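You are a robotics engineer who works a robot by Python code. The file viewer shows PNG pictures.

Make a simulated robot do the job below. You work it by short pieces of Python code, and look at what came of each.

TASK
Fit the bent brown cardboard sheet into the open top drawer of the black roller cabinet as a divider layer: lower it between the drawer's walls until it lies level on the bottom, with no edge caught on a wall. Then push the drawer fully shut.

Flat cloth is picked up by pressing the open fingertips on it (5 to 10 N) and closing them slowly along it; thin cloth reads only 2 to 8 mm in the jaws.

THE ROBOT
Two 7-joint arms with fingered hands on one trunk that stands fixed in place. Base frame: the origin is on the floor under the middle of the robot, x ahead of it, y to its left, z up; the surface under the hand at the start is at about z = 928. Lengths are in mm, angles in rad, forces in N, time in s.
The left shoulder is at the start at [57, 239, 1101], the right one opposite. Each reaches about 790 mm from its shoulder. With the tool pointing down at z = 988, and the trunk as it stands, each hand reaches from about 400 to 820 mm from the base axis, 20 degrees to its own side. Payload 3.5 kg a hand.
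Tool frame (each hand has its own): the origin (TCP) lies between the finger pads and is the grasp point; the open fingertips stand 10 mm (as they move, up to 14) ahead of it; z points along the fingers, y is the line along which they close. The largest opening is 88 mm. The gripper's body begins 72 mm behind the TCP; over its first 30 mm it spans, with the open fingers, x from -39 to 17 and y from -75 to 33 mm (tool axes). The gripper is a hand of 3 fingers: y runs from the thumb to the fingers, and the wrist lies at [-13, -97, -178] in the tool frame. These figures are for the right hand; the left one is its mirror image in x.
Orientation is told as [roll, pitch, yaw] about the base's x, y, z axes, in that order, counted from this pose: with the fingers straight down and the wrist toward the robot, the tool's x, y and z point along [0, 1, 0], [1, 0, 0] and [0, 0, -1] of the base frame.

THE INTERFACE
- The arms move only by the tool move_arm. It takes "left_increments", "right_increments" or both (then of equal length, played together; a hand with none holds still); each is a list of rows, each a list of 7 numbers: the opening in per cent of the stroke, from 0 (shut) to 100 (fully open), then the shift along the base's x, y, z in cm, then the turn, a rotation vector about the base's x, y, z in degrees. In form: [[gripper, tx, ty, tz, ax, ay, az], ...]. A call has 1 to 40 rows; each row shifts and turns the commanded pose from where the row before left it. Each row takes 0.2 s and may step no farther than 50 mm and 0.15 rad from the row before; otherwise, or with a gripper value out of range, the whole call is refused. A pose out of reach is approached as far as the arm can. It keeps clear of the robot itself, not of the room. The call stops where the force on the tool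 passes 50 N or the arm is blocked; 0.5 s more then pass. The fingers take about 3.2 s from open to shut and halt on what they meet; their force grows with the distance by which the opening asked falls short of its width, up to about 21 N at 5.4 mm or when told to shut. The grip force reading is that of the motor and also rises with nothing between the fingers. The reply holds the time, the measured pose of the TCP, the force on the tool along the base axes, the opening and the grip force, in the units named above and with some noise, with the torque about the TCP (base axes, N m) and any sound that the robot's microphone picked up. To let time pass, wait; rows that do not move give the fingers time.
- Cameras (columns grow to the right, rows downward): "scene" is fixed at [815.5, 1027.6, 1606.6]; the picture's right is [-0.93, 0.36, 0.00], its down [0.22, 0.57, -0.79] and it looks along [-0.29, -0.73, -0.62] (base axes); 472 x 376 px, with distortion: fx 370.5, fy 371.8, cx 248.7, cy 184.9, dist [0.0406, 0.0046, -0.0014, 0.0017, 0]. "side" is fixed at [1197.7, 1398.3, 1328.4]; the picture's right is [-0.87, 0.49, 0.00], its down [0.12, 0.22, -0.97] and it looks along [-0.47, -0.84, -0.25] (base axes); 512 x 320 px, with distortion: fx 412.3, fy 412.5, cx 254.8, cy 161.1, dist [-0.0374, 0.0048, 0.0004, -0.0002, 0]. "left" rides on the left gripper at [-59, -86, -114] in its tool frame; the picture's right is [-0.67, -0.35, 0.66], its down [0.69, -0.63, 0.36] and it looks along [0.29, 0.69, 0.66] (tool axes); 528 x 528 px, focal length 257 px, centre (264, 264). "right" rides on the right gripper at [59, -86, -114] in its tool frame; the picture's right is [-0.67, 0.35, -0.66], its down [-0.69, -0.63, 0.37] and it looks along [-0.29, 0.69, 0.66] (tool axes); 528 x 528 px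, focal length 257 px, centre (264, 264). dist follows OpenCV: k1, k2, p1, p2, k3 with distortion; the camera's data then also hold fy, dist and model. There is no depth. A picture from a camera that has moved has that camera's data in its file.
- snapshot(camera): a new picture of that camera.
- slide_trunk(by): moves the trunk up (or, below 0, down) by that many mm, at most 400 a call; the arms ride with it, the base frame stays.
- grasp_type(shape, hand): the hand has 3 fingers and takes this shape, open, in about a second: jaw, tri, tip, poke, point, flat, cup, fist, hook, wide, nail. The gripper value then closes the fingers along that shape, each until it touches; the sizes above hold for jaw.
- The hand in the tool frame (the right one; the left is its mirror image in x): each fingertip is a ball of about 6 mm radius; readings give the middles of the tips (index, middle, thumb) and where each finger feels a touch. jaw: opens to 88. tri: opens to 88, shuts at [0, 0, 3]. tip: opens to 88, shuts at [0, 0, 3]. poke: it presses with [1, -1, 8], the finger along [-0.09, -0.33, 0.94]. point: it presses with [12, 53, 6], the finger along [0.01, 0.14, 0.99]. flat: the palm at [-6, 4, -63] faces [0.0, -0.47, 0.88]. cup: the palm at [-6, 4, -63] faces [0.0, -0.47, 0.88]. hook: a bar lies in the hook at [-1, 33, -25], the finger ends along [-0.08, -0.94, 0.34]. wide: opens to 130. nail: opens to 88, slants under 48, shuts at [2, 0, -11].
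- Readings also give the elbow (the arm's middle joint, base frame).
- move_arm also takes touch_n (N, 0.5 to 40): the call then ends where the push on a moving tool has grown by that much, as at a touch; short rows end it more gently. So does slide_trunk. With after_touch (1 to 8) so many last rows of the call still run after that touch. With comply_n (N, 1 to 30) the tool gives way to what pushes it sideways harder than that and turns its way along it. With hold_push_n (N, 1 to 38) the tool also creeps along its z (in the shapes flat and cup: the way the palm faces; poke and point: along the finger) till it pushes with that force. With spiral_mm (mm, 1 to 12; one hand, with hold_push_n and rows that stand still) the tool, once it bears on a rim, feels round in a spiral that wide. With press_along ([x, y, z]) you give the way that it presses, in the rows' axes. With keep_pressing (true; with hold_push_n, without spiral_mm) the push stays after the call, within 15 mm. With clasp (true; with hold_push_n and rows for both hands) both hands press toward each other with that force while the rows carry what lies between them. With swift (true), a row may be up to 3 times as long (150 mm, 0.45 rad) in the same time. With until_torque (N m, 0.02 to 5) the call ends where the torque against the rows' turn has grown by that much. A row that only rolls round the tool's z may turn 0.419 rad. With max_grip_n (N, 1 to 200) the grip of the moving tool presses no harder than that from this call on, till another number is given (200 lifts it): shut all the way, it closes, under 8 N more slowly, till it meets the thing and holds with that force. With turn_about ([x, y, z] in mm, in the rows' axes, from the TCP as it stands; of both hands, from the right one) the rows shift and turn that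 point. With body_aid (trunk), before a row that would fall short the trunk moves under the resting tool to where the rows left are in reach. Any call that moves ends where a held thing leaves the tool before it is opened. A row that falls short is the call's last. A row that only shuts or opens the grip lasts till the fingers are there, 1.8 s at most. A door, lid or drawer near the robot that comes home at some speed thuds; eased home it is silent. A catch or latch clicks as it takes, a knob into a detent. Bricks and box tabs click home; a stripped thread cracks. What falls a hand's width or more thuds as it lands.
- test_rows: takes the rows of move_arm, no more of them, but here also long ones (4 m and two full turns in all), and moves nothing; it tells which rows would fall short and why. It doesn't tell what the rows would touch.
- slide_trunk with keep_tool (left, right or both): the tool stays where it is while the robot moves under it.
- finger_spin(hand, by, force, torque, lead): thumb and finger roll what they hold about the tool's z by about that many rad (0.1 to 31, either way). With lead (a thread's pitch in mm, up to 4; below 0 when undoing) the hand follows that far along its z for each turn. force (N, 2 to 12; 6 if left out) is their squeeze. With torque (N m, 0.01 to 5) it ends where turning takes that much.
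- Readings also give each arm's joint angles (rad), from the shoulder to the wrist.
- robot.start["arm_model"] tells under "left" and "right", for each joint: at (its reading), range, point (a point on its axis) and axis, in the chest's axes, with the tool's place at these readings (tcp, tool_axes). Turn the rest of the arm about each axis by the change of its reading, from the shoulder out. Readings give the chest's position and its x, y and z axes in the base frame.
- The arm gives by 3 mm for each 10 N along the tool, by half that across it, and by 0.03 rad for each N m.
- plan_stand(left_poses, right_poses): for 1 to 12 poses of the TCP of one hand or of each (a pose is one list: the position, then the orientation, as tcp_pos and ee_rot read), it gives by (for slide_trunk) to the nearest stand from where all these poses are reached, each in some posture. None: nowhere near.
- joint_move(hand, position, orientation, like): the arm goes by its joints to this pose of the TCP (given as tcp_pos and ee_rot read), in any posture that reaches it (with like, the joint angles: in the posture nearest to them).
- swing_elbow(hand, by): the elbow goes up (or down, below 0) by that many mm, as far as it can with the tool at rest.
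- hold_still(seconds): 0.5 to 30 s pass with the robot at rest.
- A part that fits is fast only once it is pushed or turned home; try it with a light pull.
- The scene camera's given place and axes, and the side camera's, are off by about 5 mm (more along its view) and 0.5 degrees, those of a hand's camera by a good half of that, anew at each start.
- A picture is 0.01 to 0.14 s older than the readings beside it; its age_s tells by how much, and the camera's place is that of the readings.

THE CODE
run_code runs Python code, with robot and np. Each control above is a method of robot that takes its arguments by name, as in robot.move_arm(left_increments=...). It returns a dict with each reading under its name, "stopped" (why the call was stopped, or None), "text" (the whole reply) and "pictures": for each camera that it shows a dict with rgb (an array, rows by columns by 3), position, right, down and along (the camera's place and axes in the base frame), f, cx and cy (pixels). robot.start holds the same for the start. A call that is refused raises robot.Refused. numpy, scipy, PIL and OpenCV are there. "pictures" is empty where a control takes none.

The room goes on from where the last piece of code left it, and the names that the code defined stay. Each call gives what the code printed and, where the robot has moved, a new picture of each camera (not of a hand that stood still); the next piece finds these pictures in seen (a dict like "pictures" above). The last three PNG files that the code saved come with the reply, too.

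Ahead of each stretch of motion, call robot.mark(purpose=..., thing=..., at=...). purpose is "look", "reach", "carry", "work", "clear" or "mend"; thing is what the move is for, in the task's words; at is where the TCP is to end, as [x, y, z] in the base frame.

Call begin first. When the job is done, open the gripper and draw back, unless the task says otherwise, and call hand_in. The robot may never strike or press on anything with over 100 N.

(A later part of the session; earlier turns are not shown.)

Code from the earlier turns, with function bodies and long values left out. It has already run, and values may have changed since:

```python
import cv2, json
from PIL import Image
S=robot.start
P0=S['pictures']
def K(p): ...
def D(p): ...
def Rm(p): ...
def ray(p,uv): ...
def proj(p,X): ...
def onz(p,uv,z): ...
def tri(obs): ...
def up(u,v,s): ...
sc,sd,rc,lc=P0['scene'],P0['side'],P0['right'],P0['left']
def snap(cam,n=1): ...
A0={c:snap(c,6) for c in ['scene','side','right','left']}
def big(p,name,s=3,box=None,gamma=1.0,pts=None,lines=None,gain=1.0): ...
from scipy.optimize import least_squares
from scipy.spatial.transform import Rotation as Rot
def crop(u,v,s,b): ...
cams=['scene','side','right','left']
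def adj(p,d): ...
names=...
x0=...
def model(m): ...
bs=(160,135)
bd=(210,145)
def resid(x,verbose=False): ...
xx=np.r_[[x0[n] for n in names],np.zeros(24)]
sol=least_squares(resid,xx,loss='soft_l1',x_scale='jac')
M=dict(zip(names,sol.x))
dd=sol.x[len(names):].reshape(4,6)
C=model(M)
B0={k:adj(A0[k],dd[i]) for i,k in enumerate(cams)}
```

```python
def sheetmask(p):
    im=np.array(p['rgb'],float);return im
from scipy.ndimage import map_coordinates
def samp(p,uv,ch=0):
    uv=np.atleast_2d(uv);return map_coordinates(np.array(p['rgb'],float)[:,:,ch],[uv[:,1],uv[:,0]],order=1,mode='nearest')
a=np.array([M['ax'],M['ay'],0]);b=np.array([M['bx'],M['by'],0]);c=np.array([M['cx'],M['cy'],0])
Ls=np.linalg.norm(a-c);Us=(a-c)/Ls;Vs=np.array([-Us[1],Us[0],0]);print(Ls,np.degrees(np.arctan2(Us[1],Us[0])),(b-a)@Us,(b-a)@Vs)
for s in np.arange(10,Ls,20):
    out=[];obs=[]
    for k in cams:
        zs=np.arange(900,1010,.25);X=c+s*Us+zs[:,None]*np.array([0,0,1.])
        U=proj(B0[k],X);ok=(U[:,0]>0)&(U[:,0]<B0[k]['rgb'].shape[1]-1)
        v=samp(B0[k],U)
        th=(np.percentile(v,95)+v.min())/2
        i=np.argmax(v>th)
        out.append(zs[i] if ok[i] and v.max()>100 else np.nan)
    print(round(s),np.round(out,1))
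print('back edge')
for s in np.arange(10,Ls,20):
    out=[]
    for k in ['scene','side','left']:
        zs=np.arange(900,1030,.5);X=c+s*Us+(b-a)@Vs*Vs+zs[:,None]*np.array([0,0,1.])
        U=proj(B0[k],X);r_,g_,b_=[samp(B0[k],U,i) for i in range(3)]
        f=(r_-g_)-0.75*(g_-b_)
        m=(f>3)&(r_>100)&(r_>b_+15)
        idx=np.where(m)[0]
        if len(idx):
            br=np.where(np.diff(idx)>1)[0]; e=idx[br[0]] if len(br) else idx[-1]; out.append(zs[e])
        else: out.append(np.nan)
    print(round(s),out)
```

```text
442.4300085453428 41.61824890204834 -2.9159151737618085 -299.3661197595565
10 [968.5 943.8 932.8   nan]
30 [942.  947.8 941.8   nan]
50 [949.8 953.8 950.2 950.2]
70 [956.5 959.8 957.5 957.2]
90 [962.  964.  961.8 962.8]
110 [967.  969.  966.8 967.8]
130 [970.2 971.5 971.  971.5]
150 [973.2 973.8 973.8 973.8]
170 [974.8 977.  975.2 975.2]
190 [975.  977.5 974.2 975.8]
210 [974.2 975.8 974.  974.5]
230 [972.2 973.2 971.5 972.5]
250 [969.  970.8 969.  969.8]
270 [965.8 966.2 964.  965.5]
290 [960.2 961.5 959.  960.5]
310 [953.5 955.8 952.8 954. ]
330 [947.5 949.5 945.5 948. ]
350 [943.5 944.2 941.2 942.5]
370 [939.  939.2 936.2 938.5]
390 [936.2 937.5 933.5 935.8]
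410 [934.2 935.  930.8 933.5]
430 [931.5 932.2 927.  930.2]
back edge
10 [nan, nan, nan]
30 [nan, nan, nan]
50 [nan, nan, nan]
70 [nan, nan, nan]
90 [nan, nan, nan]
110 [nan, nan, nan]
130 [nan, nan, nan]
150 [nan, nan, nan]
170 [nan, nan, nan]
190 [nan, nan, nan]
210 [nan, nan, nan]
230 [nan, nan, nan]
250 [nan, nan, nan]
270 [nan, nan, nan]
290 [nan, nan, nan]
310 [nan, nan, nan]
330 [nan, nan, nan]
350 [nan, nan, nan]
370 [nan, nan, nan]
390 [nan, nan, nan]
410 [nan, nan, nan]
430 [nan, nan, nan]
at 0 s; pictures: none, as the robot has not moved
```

```python
def rect(p,O,E1,E2,r1,r2,sc_=2,gamma=0.6,grid=50):
    s=np.arange(r1[0],r1[1],1/sc_);t=np.arange(r2[1],r2[0],-1/sc_)
    X=O+s[None,:,None]*E1+t[:,None,None]*E2
    U=proj(p,X.reshape(-1,3)).reshape(len(t),len(s),2).astype(np.float32)
    im=cv2.remap(np.array(p['rgb'],np.float32),U[...,0],U[...,1],cv2.INTER_CUBIC)
    im[((X-p['position'])@p['along'])<5]=0
    im=(255*np.clip(im/255,0,1)**gamma).astype(np.uint8).copy()
    if grid:
        for g in np.arange(np.ceil(r1[0]/grid)*grid,r1[1],grid):
            x=int((g-r1[0])*sc_);im[::4,x]=(0,255,0);cv2.putText(im,str(int(g)),(x+2,12),0,.4,(255,0,0))
        for g in np.arange(np.ceil(r2[0]/grid)*grid,r2[1],grid):
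            y=min(int((r2[1]-g)*sc_),len(t)-1);im[y,::4]=(0,255,0);cv2.putText(im,str(int(g)),(2,y-2),0,.4,(255,0,0))
    return im
Z=np.array([0,0,1.])
ims=[rect(B0[k],c-299.4*Vs,Us,Z,(-30,480),(900,1020)) for k in ['scene','side','left','right']]
Image.fromarray(np.vstack(ims)).save('a.png')
ims=[rect(B0[k],c,Us,Z,(-30,480),(900,1020)) for k in ['scene','side','left','right']]
Image.fromarray(np.vstack(ims)).save('b.png')
```

```text
at 0 s; pictures: a.png, b.png
```

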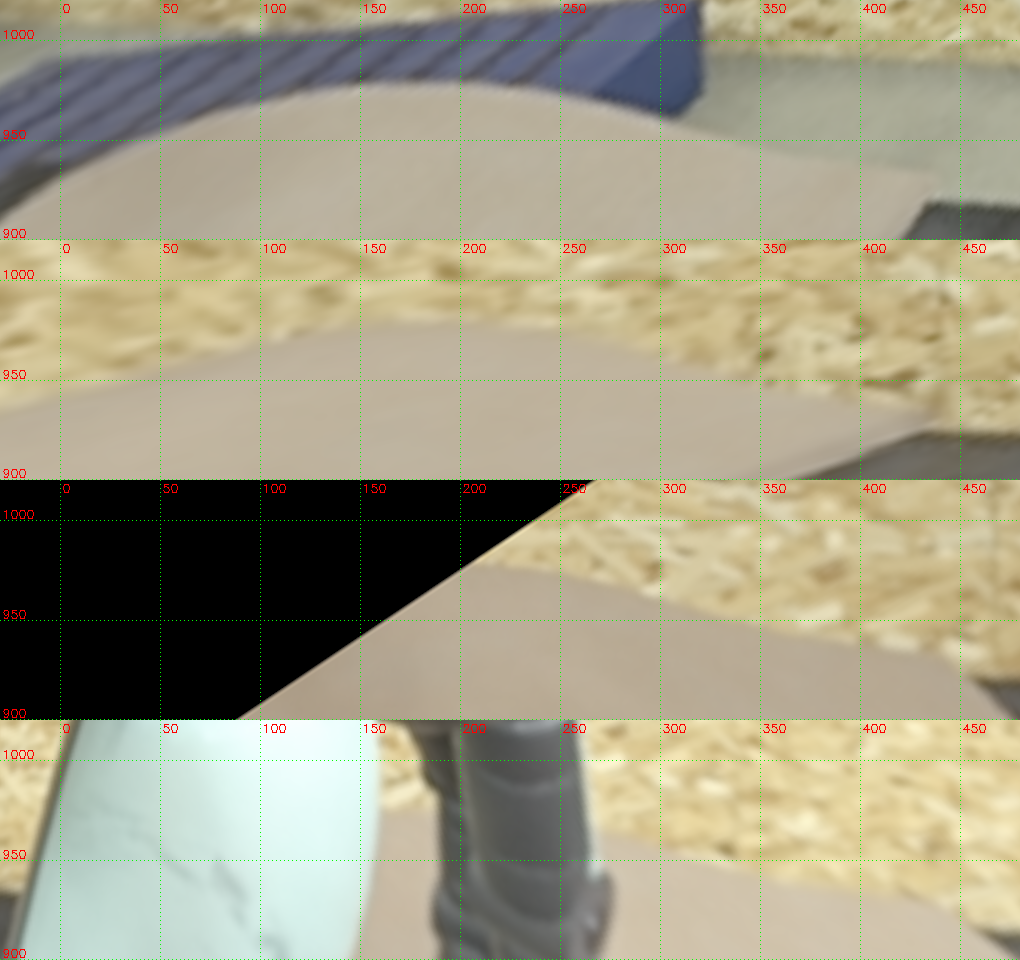

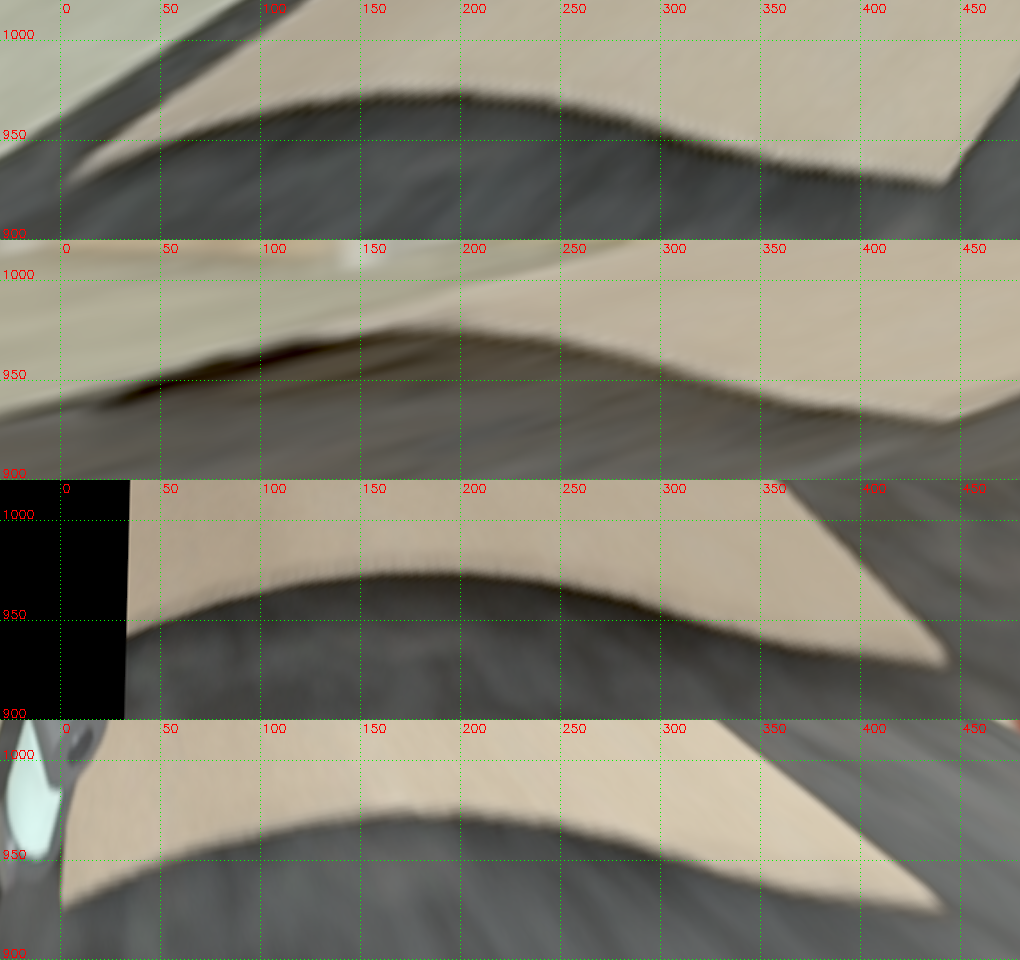

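```python
U_=np.array([np.cos(M['th']),np.sin(M['th']),0]);V_=np.array([-U_[1],U_[0],0]);O_=np.array([M['ox'],M['oy'],0])
def uvz(X): X=np.array(X,float)-O_; return np.array([X@U_,X@V_,X[...,2]]).T
print('sheet corners uv',uvz(c),uvz(a),uvz(b))
R0=np.array([[0,1,0],[1,0,0],[0,0,-1.]]).T
def rpy2R(r): return Rot.from_euler('xyz',r).as_matrix()@R0
def R2rpy(R): return Rot.from_matrix(R@R0.T).as_euler('xyz')
def Rgrip(Vd,alpha,roll=0):
    al=np.radians(alpha);z=-Vd*np.cos(al)-Z*np.sin(al);y=-Z*np.cos(al)+Vd*np.sin(al);x=np.cross(y,z)
    return Rot.from_rotvec(Vd*np.radians(roll)).as_matrix()@np.array([x,y,z]).T
AM=S['arm_model']
def fk(q,rd,h='left'):
    m=AM[h];R=np.eye(3);t=np.zeros(3);pts=[]
    for i in range(7):
        p=np.array(m['point'][i]);ax=np.array(m['axis'][i]);ax=ax/np.linalg.norm(ax)
        pts.append(R@p+t)
        Ri=Rot.from_rotvec(ax*(q[i]-m['at'][i])).as_matrix();t=R@(p-Ri@p)+t;R=R@Ri
    Cc=np.array(rd['chest axes']).T;cp=np.array(rd['chest position'])
    return Cc@(R@np.array(m['tcp'])+t)+cp,Cc@R@np.array(m['tool_axes']).T,np.array(pts)@Cc.T+cp
def ik(P,R,q0,rd,h='left',w=0.5):
    rg=np.array(AM[h]['range'])
    def f(q):
        p,r,_=fk(q,rd,h);return np.r_[p-P,200*Rot.from_matrix(r@R.T).as_rotvec(),w*(q-q0)]
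    s=least_squares(f,np.clip(q0,rg[:,0]+1e-4,rg[:,1]-1e-4),bounds=(rg[:,0],rg[:,1]))
    return s.x,np.linalg.norm(s.fun[:6])
Pg=c+218*Us-42*Vs+975*Z;Rg=Rgrip(Vs,12,5)
Pd=C(340,220,868);Rd=Rgrip(V_,15,5)
Pw=C(340,285,885);Rw=Rgrip(V_,60,0)
print(Pg,Pd,Pw,Rg[:,0])
rng=np.random.default_rng(0);rg=np.array(AM['left']['range'])
for nm,P,R in [('g',Pg,Rg),('d',Pd,Rd),('w',Pw,Rw)]:
    print(nm)
    for i in range(14):
        q,e=ik(P,R,rng.uniform(rg[:,0],rg[:,1]) if i else np.array(S['left_joint angles']),S)
        if e<2: print(i,q,fk(q,S)[2][3].round(),fk(q,S)[2][5].round())
print(robot.plan_stand(left_poses=[list(P)+list(R2rpy(R)) for P,R in [(Pg,Rg),(Pd,Rd),(Pw,Rw)]])['text'])
X_=np.array([1.,0,0])
ims=[rect(B0[k],np.array(S[h+'_tcp_pos']),X_,Z,(-200,100),(-30,280),sc_=2,gamma=.8,grid=25) for k,h in [('side','left'),('side','right')]]
Image.fromarray(np.hstack(ims)).save('a.png')
Image.fromarray(rect(B0['left'],C(0,0,819),U_,V_,(0,700),(-120,400),sc_=1.6,gamma=.45,grid=100)).save('b.png')
```

```text
sheet corners uv [  53.666 -140.947    0.   ] [ 495.289 -167.658    0.   ] [ 474.305 -466.302    0.   ]
[656.601 111.814 975.   ] [412.338 456.048 868.   ] [366.312 501.946 885.   ] [-0.745 -0.662  0.087]
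g
1 [ 2.165  0.971 -2.23   1.532  2.862 -0.435  2.604] [ 337.  356. 1244.] [ 554.  226. 1107.]
2 [ 1.05   0.43  -0.087  1.514 -2.862  1.976 -0.901] [334. 309. 941.] [ 554.  226. 1107.]
3 [ 1.249 -0.205  0.734  1.527  1.064 -2.552 -3.002] [330. 133. 952.] [ 554.  226. 1107.]
5 [ 1.16   0.781 -0.534  1.522 -2.28   1.508 -0.52 ] [ 335.  383. 1006.] [ 554.  226. 1107.]
6 [ 1.133  0.734 -0.462  1.52  -2.359  1.577 -0.565] [335. 375. 995.] [ 554.  226. 1107.]
7 [ 1.223  0.866 -0.678  1.526 -2.134  1.375 -0.445] [ 336.  397. 1031.] [ 554.  226. 1107.]
10 [ 1.646 -0.401  1.405  1.541  1.754  2.355 -2.196] [ 329.   62. 1034.] [ 554.  226. 1107.]
11 [ 1.808  1.085 -1.653  1.541 -1.32   0.705 -0.331] [ 336.  402. 1174.] [ 554.  226. 1107.]
12 [ 1.849  1.081 -1.717  1.541 -1.257  0.669 -0.348] [ 336.  398. 1182.] [ 554.  226. 1107.]
13 [ 1.208  0.85  -0.648  1.525 -2.163  1.402 -0.459] [ 336.  394. 1026.] [ 554.  226. 1107.]
d
0 [-1.056  1.799  0.631  1.742  2.862 -0.789  1.968] [  74.  532. 1172.] [ 308.  559. 1008.]
1 [2.05  0.812 2.49  1.811 0.974 1.684 3.002] [ 350.  359. 1210.] [ 308.  559. 1008.]
4 [ 0.002  0.831  0.638  1.81   2.168 -2.05   3.002] [ 54. 475. 904.] [ 308.  559. 1008.]
5 [-0.195  2.122 -0.494  1.798 -0.024  0.729 -2.072] [ 129.  506. 1226.] [ 308.  559. 1008.]
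6 [ 2.024  2.065 -2.469  1.812 -0.779  0.799 -1.597] [  76.  529. 1174.] [ 308.  559. 1008.]
9 [ 1.845  0.588  2.318  1.822 -0.698 -2.129  1.113] [ 381.  317. 1145.] [ 308.  559. 1008.]
10 [ 0.27   0.545  0.865  1.824  2.453 -2.862 -2.778] [121. 411. 849.] [ 308.  559. 1008.]
11 [ 1.885  0.627  2.353  1.82  -0.789 -2.042  1.056] [ 377.  324. 1158.] [ 308.  559. 1008.]
12 [-0.103  2.095 -0.558  1.804 -2.862 -0.723  1.5  ] [ 122.  510. 1222.] [ 308.  559. 1008.]
13 [1.583 0.387 2.083 1.833 0.693 2.862 2.325] [ 385.  287. 1056.] [ 308.  559. 1008.]
w
1 [-0.953  1.812  0.861  1.865 -1.92   1.59  -1.009] [  83.  530. 1178.] [ 354.  496. 1087.]
2 [ 0.739  2.051 -0.956  1.964 -1.727  1.384 -0.961] [  98.  516. 1217.] [ 354.  496. 1087.]
4 [ 0.067  2.212 -0.442  1.927 -1.444  1.141 -0.962] [ 123.  489. 1259.] [ 354.  496. 1087.]
5 [ 0.617  2.062 -0.848  1.959 -1.697  1.359 -0.958] [ 100.  514. 1222.] [ 354.  496. 1087.]
9 [ 1.007  2.035 -1.203  1.974  2.176 -1.426  2.991] [  95.  520. 1210.] [ 354.  497. 1087.]
11 [ 1.151  2.031 -1.337  1.976  2.163 -1.446  3.002] [  93.  521. 1206.] [ 354.  497. 1087.]
by: -100.0
at 0 s; pictures: scene, side, a.png, b.png
```

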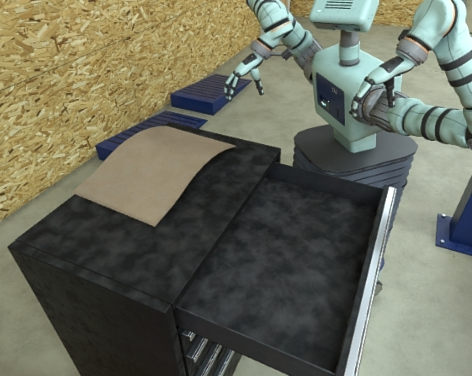

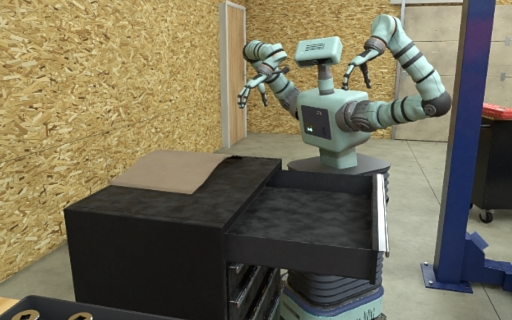

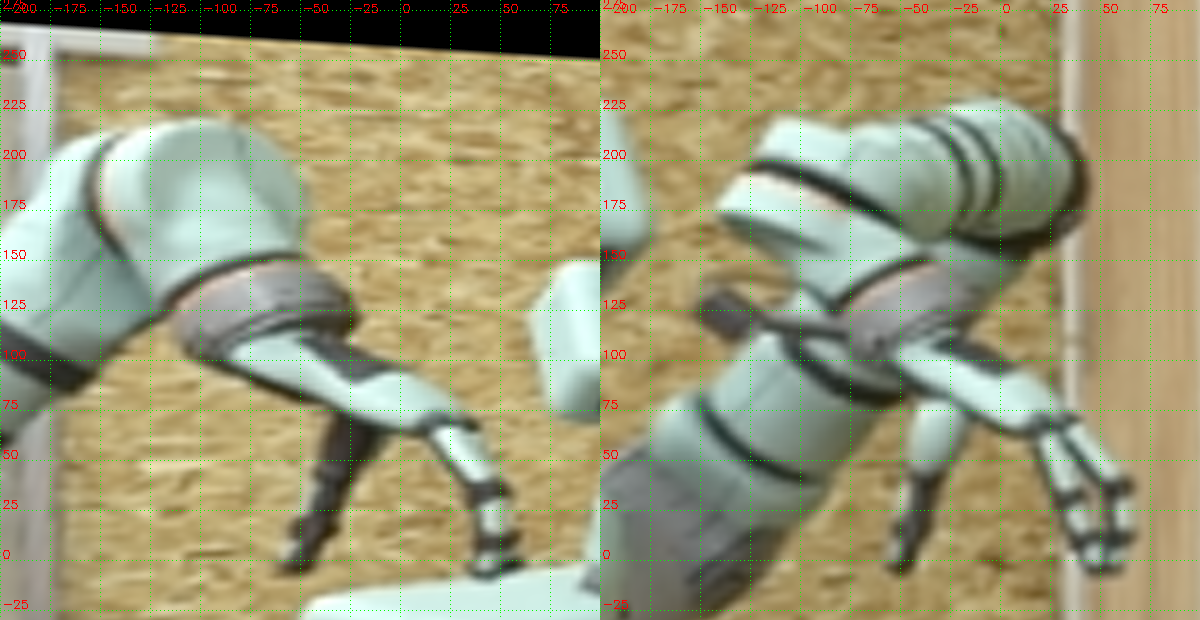

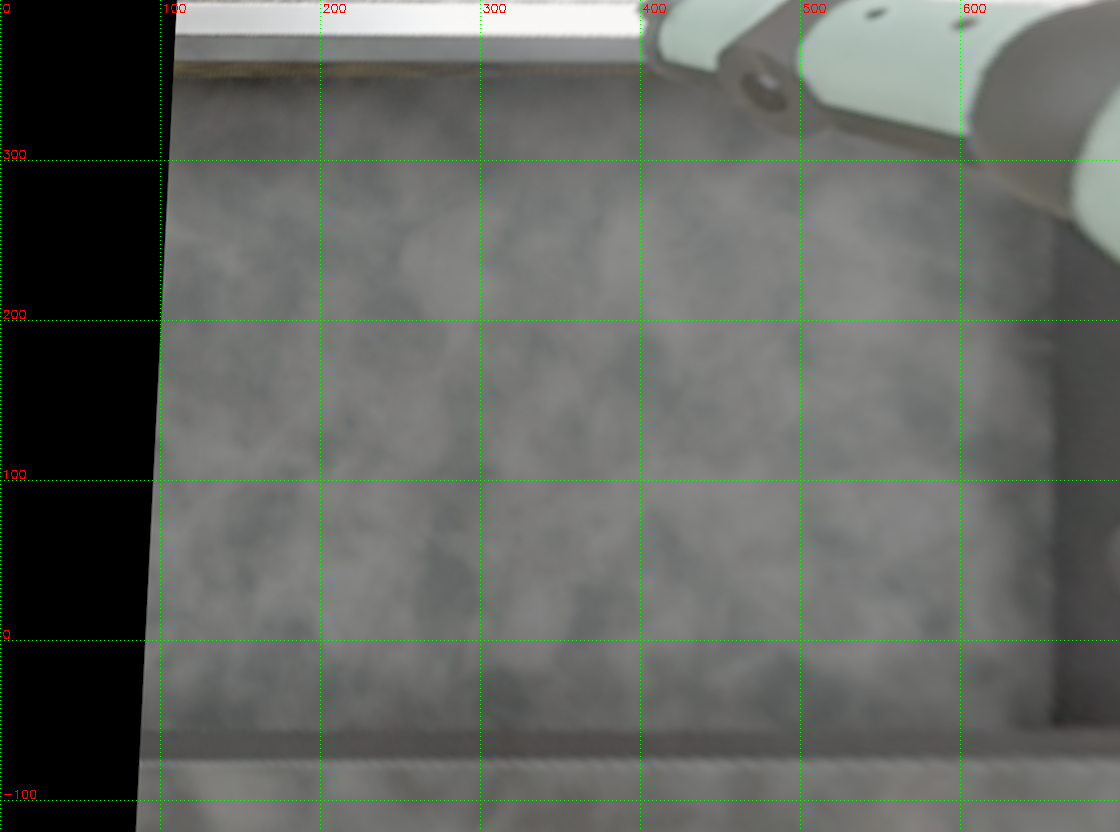

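```python
from scipy.spatial.transform import Slerp
def pose(rd,h='left'): return np.array(rd[h+'_tcp_pos'],float),rpy2R(rd[h+'_ee_rot'])
def row(g,P0_,R0_,P1,R1): return [float(g)]+list(map(float,(P1-P0_)/10))+list(map(float,np.degrees(Rot.from_matrix(R1@R0_.T).as_rotvec())))
def rows(start,wps,mm=30,rad=0.12):
    P,R=start;out=[]
    for w in wps:
        P1,R1,g=w[:3];rv=Rot.from_matrix(R1@R.T).as_rotvec()
        n=w[3] if len(w)>3 else max(1,int(np.ceil(max(np.linalg.norm(P1-P)/mm,np.linalg.norm(rv)/rad))))
        out+=[[float(g)]+list(map(float,(P1-P)/10/n))+list(map(float,np.degrees(rv)/n)) for i in range(n)]
        P,R=P1,R1
    return out
Ppre=c+218*Us+45*Vs+990*Z
wps=[(Ppre,Rg,40),(Pg,Rg,40,1),(Pg+70*Z,Rgrip(Vs,0,5),0,1),(C(330,280,1040),Rgrip(V_,0,5),0,3),(Pd,Rd,0,2),(Pw,Rw,40,2),(Pw+80*Z,Rw,40,1)]
rr=rows(pose(S),wps,mm=50,rad=.14);print(len(rr))
print(robot.test_rows(left_increments=rr)['text'])
print(np.degrees(Rot.from_matrix(Rg@R0.T).as_rotvec()))
```

```text
29
left hand would fall short: row 20, 21, 28, 29 (row 20: joint 1, 2 at its end (1 is at the shoulder); short by 66.0 mm and 0.0 rad; another posture of the arm reaches the last pose; with body_aid the robot looks for a place from which the rows are in reach)
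left fingertips at the last pose, as now bent (base frame): [[338.0, 533.0, 942.0], [328.0, 523.0, 941.0], [395.0, 469.0, 992.0]]
[-85.406  44.038 109.802]
at 0 s; pictures: scene, side
```

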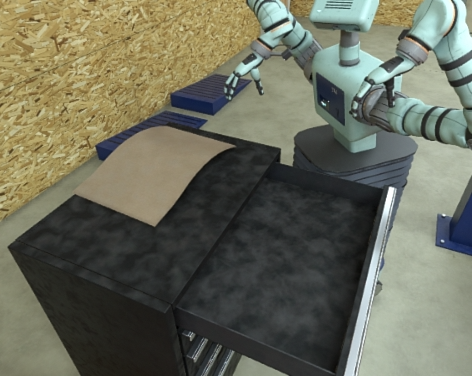

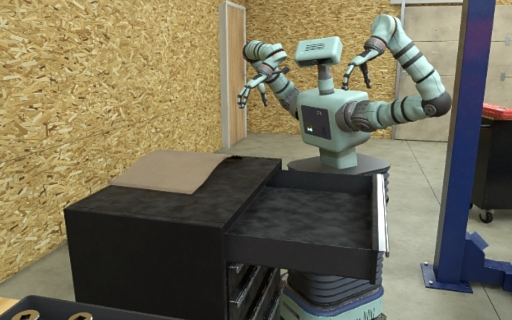

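```python
def rotv(ax,t):
    Kx=np.array([[0,-ax[2],ax[1]],[ax[2],0,-ax[0]],[-ax[1],ax[0],0]])
    return np.eye(3)+np.sin(t)[:,None,None]*Kx+(1-np.cos(t))[:,None,None]*(Kx@Kx)
def fkb(Q,rd,h='left'):
    m=AM[h];N=len(Q);Cc=np.array(rd['chest axes']).T
    R=np.tile(Cc,(N,1,1));t=np.tile(np.array(rd['chest position'],float),(N,1));pts=[];axs=[]
    for i in range(7):
        p=np.array(m['point'][i]);ax=np.array(m['axis'][i]);ax=ax/np.linalg.norm(ax)
        pts.append(R@p+t);axs.append(R@ax)
        Ri=rotv(ax,Q[:,i]-m['at'][i]);t=np.einsum('nij,nj->ni',R,p-Ri@p)+t;R=R@Ri
    P=R@np.array(m['tcp'])+t;pts=np.stack(pts,1);axs=np.stack(axs,1)
    J=np.concatenate([np.cross(axs,P[:,None]-pts),200*axs],2).transpose(0,2,1)
    return P,R@np.array(m['tool_axes']).T,pts,J
def ikb(P,R,Q,rd,it=60):
    for k in range(it):
        p,r,pts,J=fkb(Q,rd)
        e=np.concatenate([P-p,200*Rot.from_matrix(R@r.transpose(0,2,1)).as_rotvec()],1)
        dq=np.einsum('nji,nj->ni',J,np.linalg.solve(J@J.transpose(0,2,1)+25*np.eye(6),e[...,None])[...,0])
        dq*=np.minimum(1,0.4/np.maximum(np.abs(dq).max(1),1e-9))[:,None]
        Q=np.clip(Q+dq,rg[:,0],rg[:,1])
    ok=np.linalg.norm(e,axis=1)<1
    return Q[ok],pts[ok],J[ok]
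key=[(Ppre,Rg),(Pg,Rg),(Pg+70*Z,Rgrip(Vs,-5,5)),(C(330,285,1030),Rgrip(V_,-5,5)),(C(330,280,940),Rgrip(V_,5,5)),(C(330,215,868),Rgrip(V_,15,5)),(C(330,280,885),Rgrip(V_,55,0)),(C(330,300,950),Rgrip(V_,50,0)),(C(330,420,940),Rgrip(V_,30,0)),(C(330,415,845),Rgrip(V_,20,0)),(C(330,10,845),Rgrip(V_,20,0))]
def dense(key,mm=60,rad=.25):
    out=[key[0]+(0,)]
    for j,((P,R),(P1,R1)) in enumerate(zip(key[:-1],key[1:])):
        rv=Rot.from_matrix(R1@R.T).as_rotvec();n=int(np.ceil(max(np.linalg.norm(P1-P)/mm,np.linalg.norm(rv)/rad)))
        out+=[(P+(P1-P)*i/n,Rot.from_rotvec(rv*i/n).as_matrix()@R,j+i/n) for i in range(1,n+1)]
    return out
def plan(key,rd,N=700):
    dp=dense(key);sols=[ikb(P,R,rng.uniform(rg[:,0],rg[:,1],(N,7)),rd) for P,R,_ in dp]
    def cost(s):
        Q,pts,J=s;mg=np.minimum(Q-rg[:,0],rg[:,1]-Q).min(1);sv=np.linalg.svd(J,compute_uv=False)[:,-1]
        return 5*np.maximum(0,.35-mg)**2+(np.maximum(0,1050-pts[:,3,2])/100)**2+(np.maximum(0,50-sv)/60)**2
    Vc=cost(sols[-1]);nx=[]
    for i in range(len(dp)-2,-1,-1):
        d=((sols[i][0][:,None]-sols[i+1][0][None])**2).sum(2)+Vc[None];nx.insert(0,d.argmin(1));Vc=d.min(1)+cost(sols[i])
    return dp,sols,nx,Vc
def show(pl,j):
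    dp,sols,nx,Vc=pl;print('cost',Vc[j])
    for i in range(len(dp)):
        if dp[i][2]%1==0: print(dp[i][2],sols[i][0][j].round(2),sols[i][1][j,3].round(),np.linalg.svd(sols[i][2][j],compute_uv=False)[-1].round())
        if i<len(nx): j=nx[i][j]
pl=plan(key,S)
Q0=pl[1][0][0];Vc=pl[3];done=[]
for j in np.argsort(Vc):
    if all(np.abs(Q0[j]-Q0[k]).max()>1.0 for k in done):
        done.append(j);show(pl,j)
        if len(done)>4:break
```

```text
cost 2.5068163082158597
0 [ 2.29 -0.17  2.33  1.8  -0.52 -1.96  1.84] [ 332.   68. 1201.] 109.0
1.0 [ 2.25 -0.21  2.4   1.53 -0.6  -1.7   1.93] [ 332.   61. 1186.] 95.0
2.0 [ 2.3  -0.21  2.37  1.65 -0.24 -1.91  1.95] [ 326.   58. 1199.] 110.0
3.0 [ 2.24  0.97  2.11  1.78 -0.8  -2.54  1.38] [ 304.  391. 1263.] 109.0
4.0 [ 1.92  0.83  2.21  1.8  -0.66 -2.47  1.23] [ 350.  376. 1182.] 112.0
5.0 [ 1.78  0.5   2.26  1.87 -0.51 -2.3   1.22] [ 388.  298. 1121.] 117.0
6.0 [ 1.59  0.15  1.77  2.02 -0.71 -2.09  1.22] [ 387.  218. 1047.] 117.0
7.0 [ 1.7   0.31  1.69  2.   -0.73 -2.28  1.22] [ 393.  255. 1095.] 120.0
8.0 [ 1.63  0.89  1.93  1.7  -0.58 -2.5   1.11] [ 335.  414. 1123.] 109.0
9.0 [ 1.41  0.92  2.26  1.57 -0.43 -2.46  1.08] [ 313.  437. 1066.] 102.0
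10.0 [ 1.87 -0.08  2.24  1.81 -0.37 -1.92  1.5 ] [ 375.  128. 1097.] 112.0
cost 3.464613796522608
0 [ 1.17  1.22 -0.76  1.8  -1.85  1.21 -0.37] [ 277.  472. 1076.] 75.0
1.0 [ 1.32  0.95 -0.87  1.53 -1.96  1.22 -0.37] [ 336.  408. 1062.] 72.0
2.0 [ 1.21  0.99 -0.68  1.65 -1.94  1.01 -0.28] [ 319.  426. 1047.] 64.0
3.0 [-0.61  1.19  0.99  1.77 -1.28  1.57 -1.47] [ -38.  522. 1050.] 82.0
4.0 [-0.56  1.18  0.78  1.78 -1.45  1.5  -1.49] [ -32.  521. 1037.] 81.0
5.0 [-0.4   1.34  0.41  1.83 -1.53  1.22 -1.23] [  20.  536. 1049.] 73.0
6.0 [-0.65  1.68  0.65  1.93 -1.99  1.65 -1.03] [  60.  538. 1146.] 80.0
7.0 [-0.7   1.54  0.95  1.91 -2.06  1.94 -1.26] [  25.  539. 1128.] 100.0
8.0 [-0.81  1.18  1.08  1.68 -1.88  1.88 -1.79] [ -67.  514. 1078.] 89.0
9.0 [-0.71  1.11  0.75  1.56 -1.64  1.56 -1.88] [ -68.  508. 1042.] 77.0
10.0 [ 0.67  1.33 -0.61  1.8  -1.93  1.06 -0.57] [ 195.  513. 1033.] 67.0
cost 3.864018648953917
0 [ 1.89  1.37 -1.76  1.81 -1.25  0.66 -0.39] [ 275.  458. 1200.] 49.0
1.0 [ 1.66  1.08 -1.43  1.54 -1.51  0.83 -0.3 ] [ 336.  410. 1145.] 55.0
2.0 [ 1.37  1.11 -0.95  1.66 -1.73  0.8  -0.21] [ 316.  437. 1092.] 52.0
3.0 [-0.61  1.19  0.99  1.77 -1.28  1.57 -1.47] [ -38.  522. 1050.] 82.0
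4.0 [-0.56  1.18  0.78  1.78 -1.45  1.5  -1.49] [ -32.  521. 1037.] 81.0
5.0 [-0.4   1.34  0.41  1.83 -1.53  1.22 -1.23] [  20.  536. 1049.] 73.0
6.0 [-0.65  1.68  0.65  1.93 -1.99  1.65 -1.03] [  60.  538. 1146.] 80.0
7.0 [-0.7   1.54  0.95  1.91 -2.06  1.94 -1.26] [  25.  539. 1128.] 100.0
8.0 [-0.81  1.18  1.08  1.68 -1.88  1.88 -1.79] [ -67.  514. 1078.] 89.0
9.0 [-0.71  1.11  0.75  1.56 -1.64  1.56 -1.88] [ -68.  508. 1042.] 77.0
10.0 [ 0.67  1.33 -0.61  1.8  -1.93  1.06 -0.57] [ 195.  513. 1033.] 67.0
cost 4.768938386646922
0 [ 1.75 -0.38  1.58  1.81  0.54 -2.78  2.76] [ 335.   62. 1057.] 82.0
1.0 [ 2.   -0.37  1.95  1.54 -0.16 -2.04  2.26] [ 330.   46. 1113.] 107.0
2.0 [ 2.3  -0.22  2.36  1.65 -0.22 -1.92  1.97] [ 326.   56. 1196.] 110.0
3.0 [ 2.24  0.97  2.11  1.78 -0.8  -2.54  1.38] [ 304.  391. 1263.] 109.0
4.0 [ 1.92  0.83  2.21  1.8  -0.66 -2.47  1.23] [ 350.  376. 1182.] 112.0
5.0 [ 1.78  0.5   2.26  1.87 -0.51 -2.3   1.22] [ 388.  298. 1121.] 117.0
6.0 [ 1.59  0.15  1.77  2.02 -0.71 -2.09  1.22] [ 387.  218. 1047.] 117.0
7.0 [ 1.7   0.31  1.69  2.   -0.73 -2.28  1.22] [ 393.  255. 1095.] 120.0
8.0 [ 1.63  0.89  1.93  1.7  -0.58 -2.5   1.11] [ 335.  414. 1123.] 109.0
9.0 [ 1.41  0.92  2.26  1.57 -0.43 -2.46  1.08] [ 313.  437. 1066.] 102.0
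10.0 [ 1.87 -0.08  2.24  1.81 -0.37 -1.92  1.5 ] [ 375.  128. 1097.] 112.0
cost 5.580129479781765
0 [ 2.4   1.16 -2.52  1.79 -0.2   0.39 -1.08] [ 284.  396. 1285.] 73.0
1.0 [ 2.02  1.04 -1.99  1.54 -0.92  0.53 -0.49] [ 337.  380. 1216.] 51.0
2.0 [ 1.6   1.19 -1.31  1.67 -1.46  0.57 -0.2 ] [ 314.  437. 1145.] 40.0
3.0 [-0.61  1.19  0.99  1.77 -1.28  1.57 -1.47] [ -38.  522. 1050.] 82.0
4.0 [-0.56  1.18  0.78  1.78 -1.45  1.5  -1.49] [ -32.  521. 1037.] 81.0
5.0 [-0.4   1.34  0.41  1.83 -1.53  1.22 -1.23] [  20.  536. 1049.] 73.0
6.0 [-0.65  1.68  0.65  1.93 -1.99  1.65 -1.03] [  60.  538. 1146.] 80.0
7.0 [-0.7   1.54  0.95  1.91 -2.06  1.94 -1.26] [  25.  539. 1128.] 100.0
8.0 [-0.81  1.18  1.08  1.68 -1.88  1.88 -1.79] [ -67.  514. 1078.] 89.0
9.0 [-0.71  1.11  0.75  1.56 -1.64  1.56 -1.88] [ -68.  508. 1042.] 77.0
10.0 [ 0.67  1.33 -0.61  1.8  -1.93  1.06 -0.57] [ 195.  513. 1033.] 67.0
at 0 s; pictures: none, as the robot has not moved
```

```python
print('post',onz(B0['side'],(447,281),0),onz(B0['scene'],(452,238),0))
q0=np.array(S['left_joint angles'])
for back,zz in [(90,1020),(130,1040),(200,1080)]:
    Pa=c+218*Us+back*Vs+zz*Z
    qa,e=ik(Pa,Rg,np.array([0.9,1.4,-0.5,1.85,-1.75,1.2,-0.45]),S);print(Pa,qa,e)
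    Q=q0+(qa-q0)*np.linspace(0,1,11)[:,None]
    p,r,pts,J=fkb(Q,S)
    d=(Pa-p[0])/np.linalg.norm(Pa-p[0]);dev=np.linalg.norm(np.cross(p-p[0],d),axis=1)
    print(np.c_[p,dev,pts[:,3],pts[:,5]].round())
```

```text
post [-889.31    36.089    0.   ] [-856.193    4.775    0.   ]
[ 568.931  210.495 1020.   ] [ 1.051  1.331 -0.568  1.885 -1.805  1.304 -0.432] 0.0005292602720299932
[[ 279.  411. 1235.    0.   46.  530. 1183.  182.  424. 1412.]
 [ 340.  442. 1238.   63.   50.  535. 1165.  205.  445. 1389.]
 [ 400.  484. 1254.  136.   57.  539. 1145.  230.  463. 1362.]
 [ 449.  522. 1280.  203.   70.  541. 1126.  259.  475. 1333.]
 [ 486.  535. 1312.  248.   87.  542. 1109.  291.  479. 1302.]
 [ 514.  508. 1336.  265.  109.  541. 1093.  325.  475. 1271.]
 [ 538.  440. 1335.  255.  133.  537. 1081.  360.  460. 1241.]
 [ 557.  349. 1297.  218.  161.  530. 1074.  393.  436. 1215.]
 [ 567.  263. 1219.  159.  189.  521. 1072.  423.  404. 1191.]
 [ 569.  212. 1116.   82.  218.  509. 1075.  448.  365. 1170.]
 [ 569.  210. 1020.    0.  245.  495. 1084.  466.  325. 1152.]]
[ 542.365  240.398 1040.   ] [ 0.953  1.467 -0.458  1.942 -1.68   1.302 -0.487] 0.00023303184462003236
[[ 279.  411. 1235.    0.   46.  530. 1183.  182.  424. 1412.]
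 [ 340.  435. 1239.   58.   52.  534. 1168.  206.  439. 1391.]
 [ 401.  468. 1257.  127.   60.  537. 1153.  232.  451. 1367.]
 [ 451.  499. 1288.  192.   72.  540. 1139.  259.  458. 1341.]
 [ 485.  507. 1325.  238.   87.  541. 1126.  288.  461. 1315.]
 [ 508.  479. 1353.  257.  104.  540. 1114.  317.  457. 1288.]
 [ 525.  417. 1354.  250.  124.  538. 1105.  346.  447. 1262.]
 [ 536.  337. 1316.  219.  145.  535. 1100.  374.  430. 1237.]
 [ 543.  266. 1238.  163.  167.  529. 1097.  400.  408. 1214.]
 [ 544.  230. 1137.   86.  189.  522. 1098.  422.  382. 1192.]
 [ 542.  240. 1040.    0.  210.  514. 1104.  439.  355. 1172.]]
[ 495.873  292.73  1080.   ] [ 0.562  1.644 -0.005  1.965 -1.494  1.385 -0.647] 0.0031006185795057844
[[ 279.  411. 1235.    0.   46.  530. 1183.  182.  424. 1412.]
 [ 340.  425. 1243.   52.   53.  533. 1174.  206.  432. 1395.]
 [ 400.  449. 1267.  117.   61.  535. 1166.  229.  437. 1377.]
 [ 447.  472. 1307.  182.   70.  536. 1158.  253.  441. 1358.]
 [ 475.  476. 1352.  230.   80.  537. 1151.  276.  442. 1338.]
 [ 489.  450. 1386.  254.   90.  538. 1144.  298.  441. 1317.]
 [ 495.  396. 1390.  253.  101.  538. 1139.  320.  438. 1296.]
 [ 499.  332. 1353.  225.  113.  537. 1135.  341.  433. 1275.]
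 [ 502.  282. 1276.  171.  125.  536. 1132.  360.  426. 1254.]
 [ 502.  267. 1176.   93.  136.  534. 1130.  377.  417. 1233.]
 [ 496.  293. 1080.    0.  148.  532. 1129.  393.  407. 1212.]]
at 0 s; pictures: none, as the robot has not moved
```

```python
Pa=c+218*Us+140*Vs+1045*Z
qa,e=ik(Pa,Rg,np.array([0.75,1.45,-0.25,1.9,-1.72,1.35,-0.5]),S);print(qa,e)
robot.mark(purpose='reach',thing='bent brown cardboard sheet',at=list(map(float,Pa)))
try:
    rd=robot.joint_move(hand='left',position=list(map(float,Pa)),orientation=list(map(float,R2rpy(Rg))),like=list(map(float,qa)))
    print(rd['text'])
except robot.Refused as e: print('refused',e)
```

```text
[ 0.857  1.424 -0.303  1.948 -1.747  1.407 -0.518] 0.0003927660551689417
time_s: 4.6
left_tcp_pos: [536.4, 249.0, 1042.6]
left_ee_rot: [0.408, 1.343, 2.691]
left_ft_force: [-0.4, -1.0, -0.2]
left_torque: [0.0, -0.01, 0.03]
left_width: 87.6
left_gripper_force: 0.1
left_shape: jaw
left_fingertips: [[-4.4, 48.8, 1.5], [8.1, 49.4, 2.8], [-0.1, -50.6, 1.3]]
left_joint angles: [0.864, 1.445, -0.312, 1.958, -1.723, 1.391, -0.511]
left_elbow: [207.3, 515.6, 1087.8]
right_tcp_pos: [461.3, 74.2, 1148.1]
right_ee_rot: [-0.002, 0.004, 0.002]
right_ft_force: [0.3, 0.2, 0.3]
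right_torque: [0.02, 0.02, 0.0]
right_width: 87.6
right_gripper_force: 0.0
right_shape: jaw
right_fingertips: [[5.0, 49.2, 1.4], [-8.6, 49.4, 2.5], [0.2, -50.4, 1.0]]
right_joint angles: [2.557, 0.618, -1.597, 1.616, -1.906, 1.658, -2.122]
right_elbow: [295.1, -217.5, 1342.6]
trunk travel left (down, up): [-180.0, 274.0]
chest position: [33.0, 2.1, 1099.4]
chest axes: [[0.9794, -0.0003, -0.2018], [0.0, 1.0, -0.0016], [0.2018, 0.0016, 0.9794]]
at 5 s; pictures: scene, left, side
```

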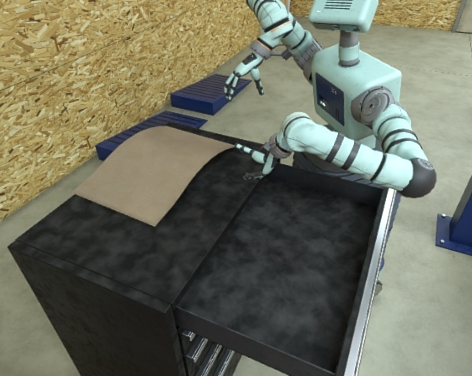

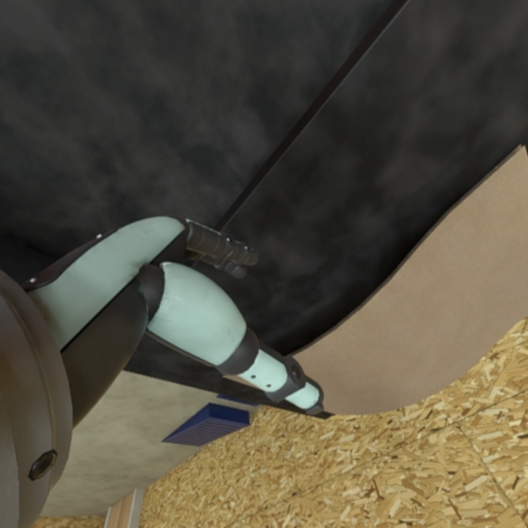

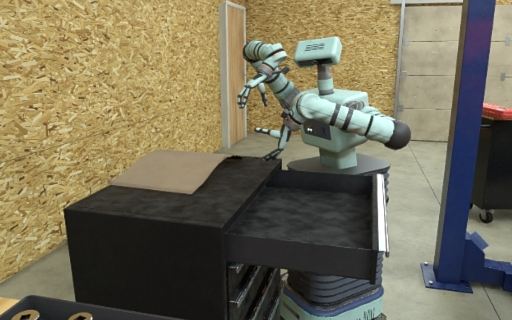

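```python
Rl0=Rm(A0['left']).T
dl_t=Rl0.T@dd[3,:3];dl_r=Rl0.T@dd[3,3:]
def cal(p,k):
    if k=='left':
        Rc=Rm(p).T;return adj(p,np.r_[Rc@dl_t,Rc@dl_r])
    return adj(p,dd[cams.index(k)])
L1=snap('left',4);L1c=cal(L1,'left')
Image.fromarray(np.vstack([rect(p,c,Us,Z,(-30,480),(900,1020),sc_=3,grid=25) for p in [L1,L1c]])).save('a.png')
Pg=c+218*Us-42*Vs+975*Z;Ppre=c+218*Us+30*Vs+980*Z
wps=[(Ppre,Rg,35,2),(Pg,Rg,35,1)]+[(P,R,0,2) for P,R in key[2:]]
print(robot.test_rows(left_increments=rows(pose(rd),wps))['text'])
print(pose(rd),Rg)
```

```text
every row is in reach
left fingertips at the last pose, as now bent (base frame): [[546.0, 314.0, 801.0], [537.0, 303.0, 799.0], [566.0, 287.0, 894.0]]
(array([ 536.4,  249. , 1042.6]), array([[-0.748, -0.203,  0.632],
       [-0.658,  0.098, -0.747],
       [ 0.09 , -0.974, -0.207]])) [[-0.745 -0.202  0.636]
 [-0.662  0.099 -0.743]
 [ 0.087 -0.974 -0.207]]
at 5 s; pictures: scene, side, a.png
```

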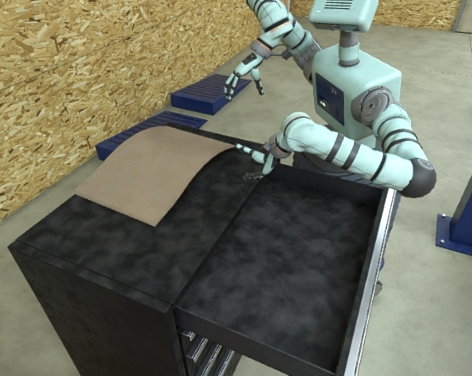

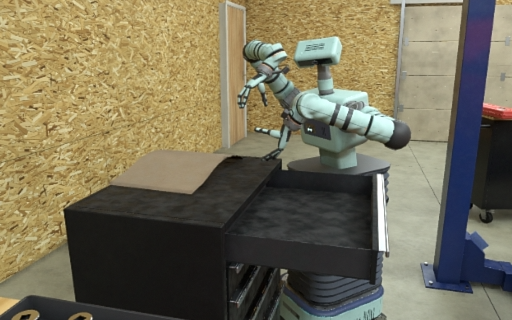

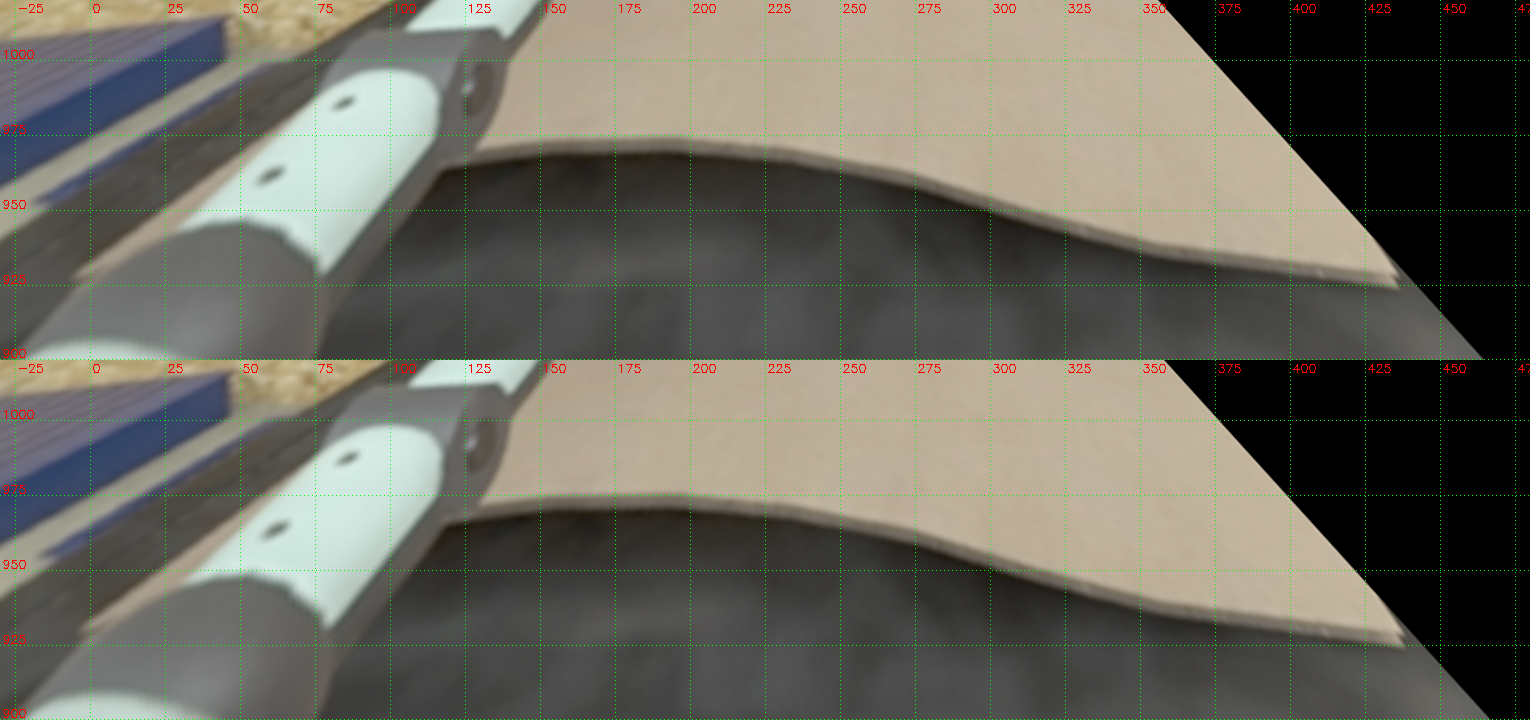

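```python
Rg=Rgrip(Vs,10,5)
Ppre=c+216*Us+22*Vs+974*Z
def brief(r):
    print('stopped',r['stopped'],'t',r['time_s'])
    for l in r['text'].split('\n'):
        if not l.startswith(('right_','chest','trunk','time')): print(l)
    print('uvz',uvz(r['left_tcp_pos']))
def mark(p,t,P): robot.mark(purpose=p,thing=t,at=[float(round(x,1)) for x in P])
SH='bent brown cardboard sheet'
mark('reach',SH,Ppre)
rd=robot.move_arm(left_increments=rows(pose(rd),[(Ppre,Rg,35,11)]));brief(rd)
L2=snap('left',3);L2c=cal(L2,'left')
Image.fromarray(np.vstack([rect(p,c,Us,Z,(-30,480),(900,1020),sc_=3,grid=25) for p in [L2,L2c]])).save('a.png')
big(cal(snap('side',4),'side'),'b.png',8,box=(180,100,320,200),gamma=.6)
big(cal(snap('right',2),'right'),'c.png',2,gamma=.6)
```

```text
stopped None t 7.8
left_tcp_pos: [612.0, 158.9, 977.1]
left_ee_rot: [0.437, 1.373, 2.725]
left_ft_force: [-0.5, -0.3, -0.6]
left_torque: [-0.04, -0.01, 0.02]
left_width: 30.1
left_gripper_force: 0.1
left_shape: jaw
left_fingertips: [[-4.7, 20.0, 2.7], [8.6, 21.5, 3.8], [0.5, -22.0, 1.6]]
left_joint angles: [1.077, 1.08, -0.613, 1.778, -2.032, 1.299, -0.379]
left_elbow: [290.3, 450.5, 1032.0]
left joints allow a turn about the tool's z of: [0.873, -5.934]
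uvz [ 270.58  -131.202  977.1  ]
at 8 s; pictures: scene, left, side, a.png, b.png, c.png
```

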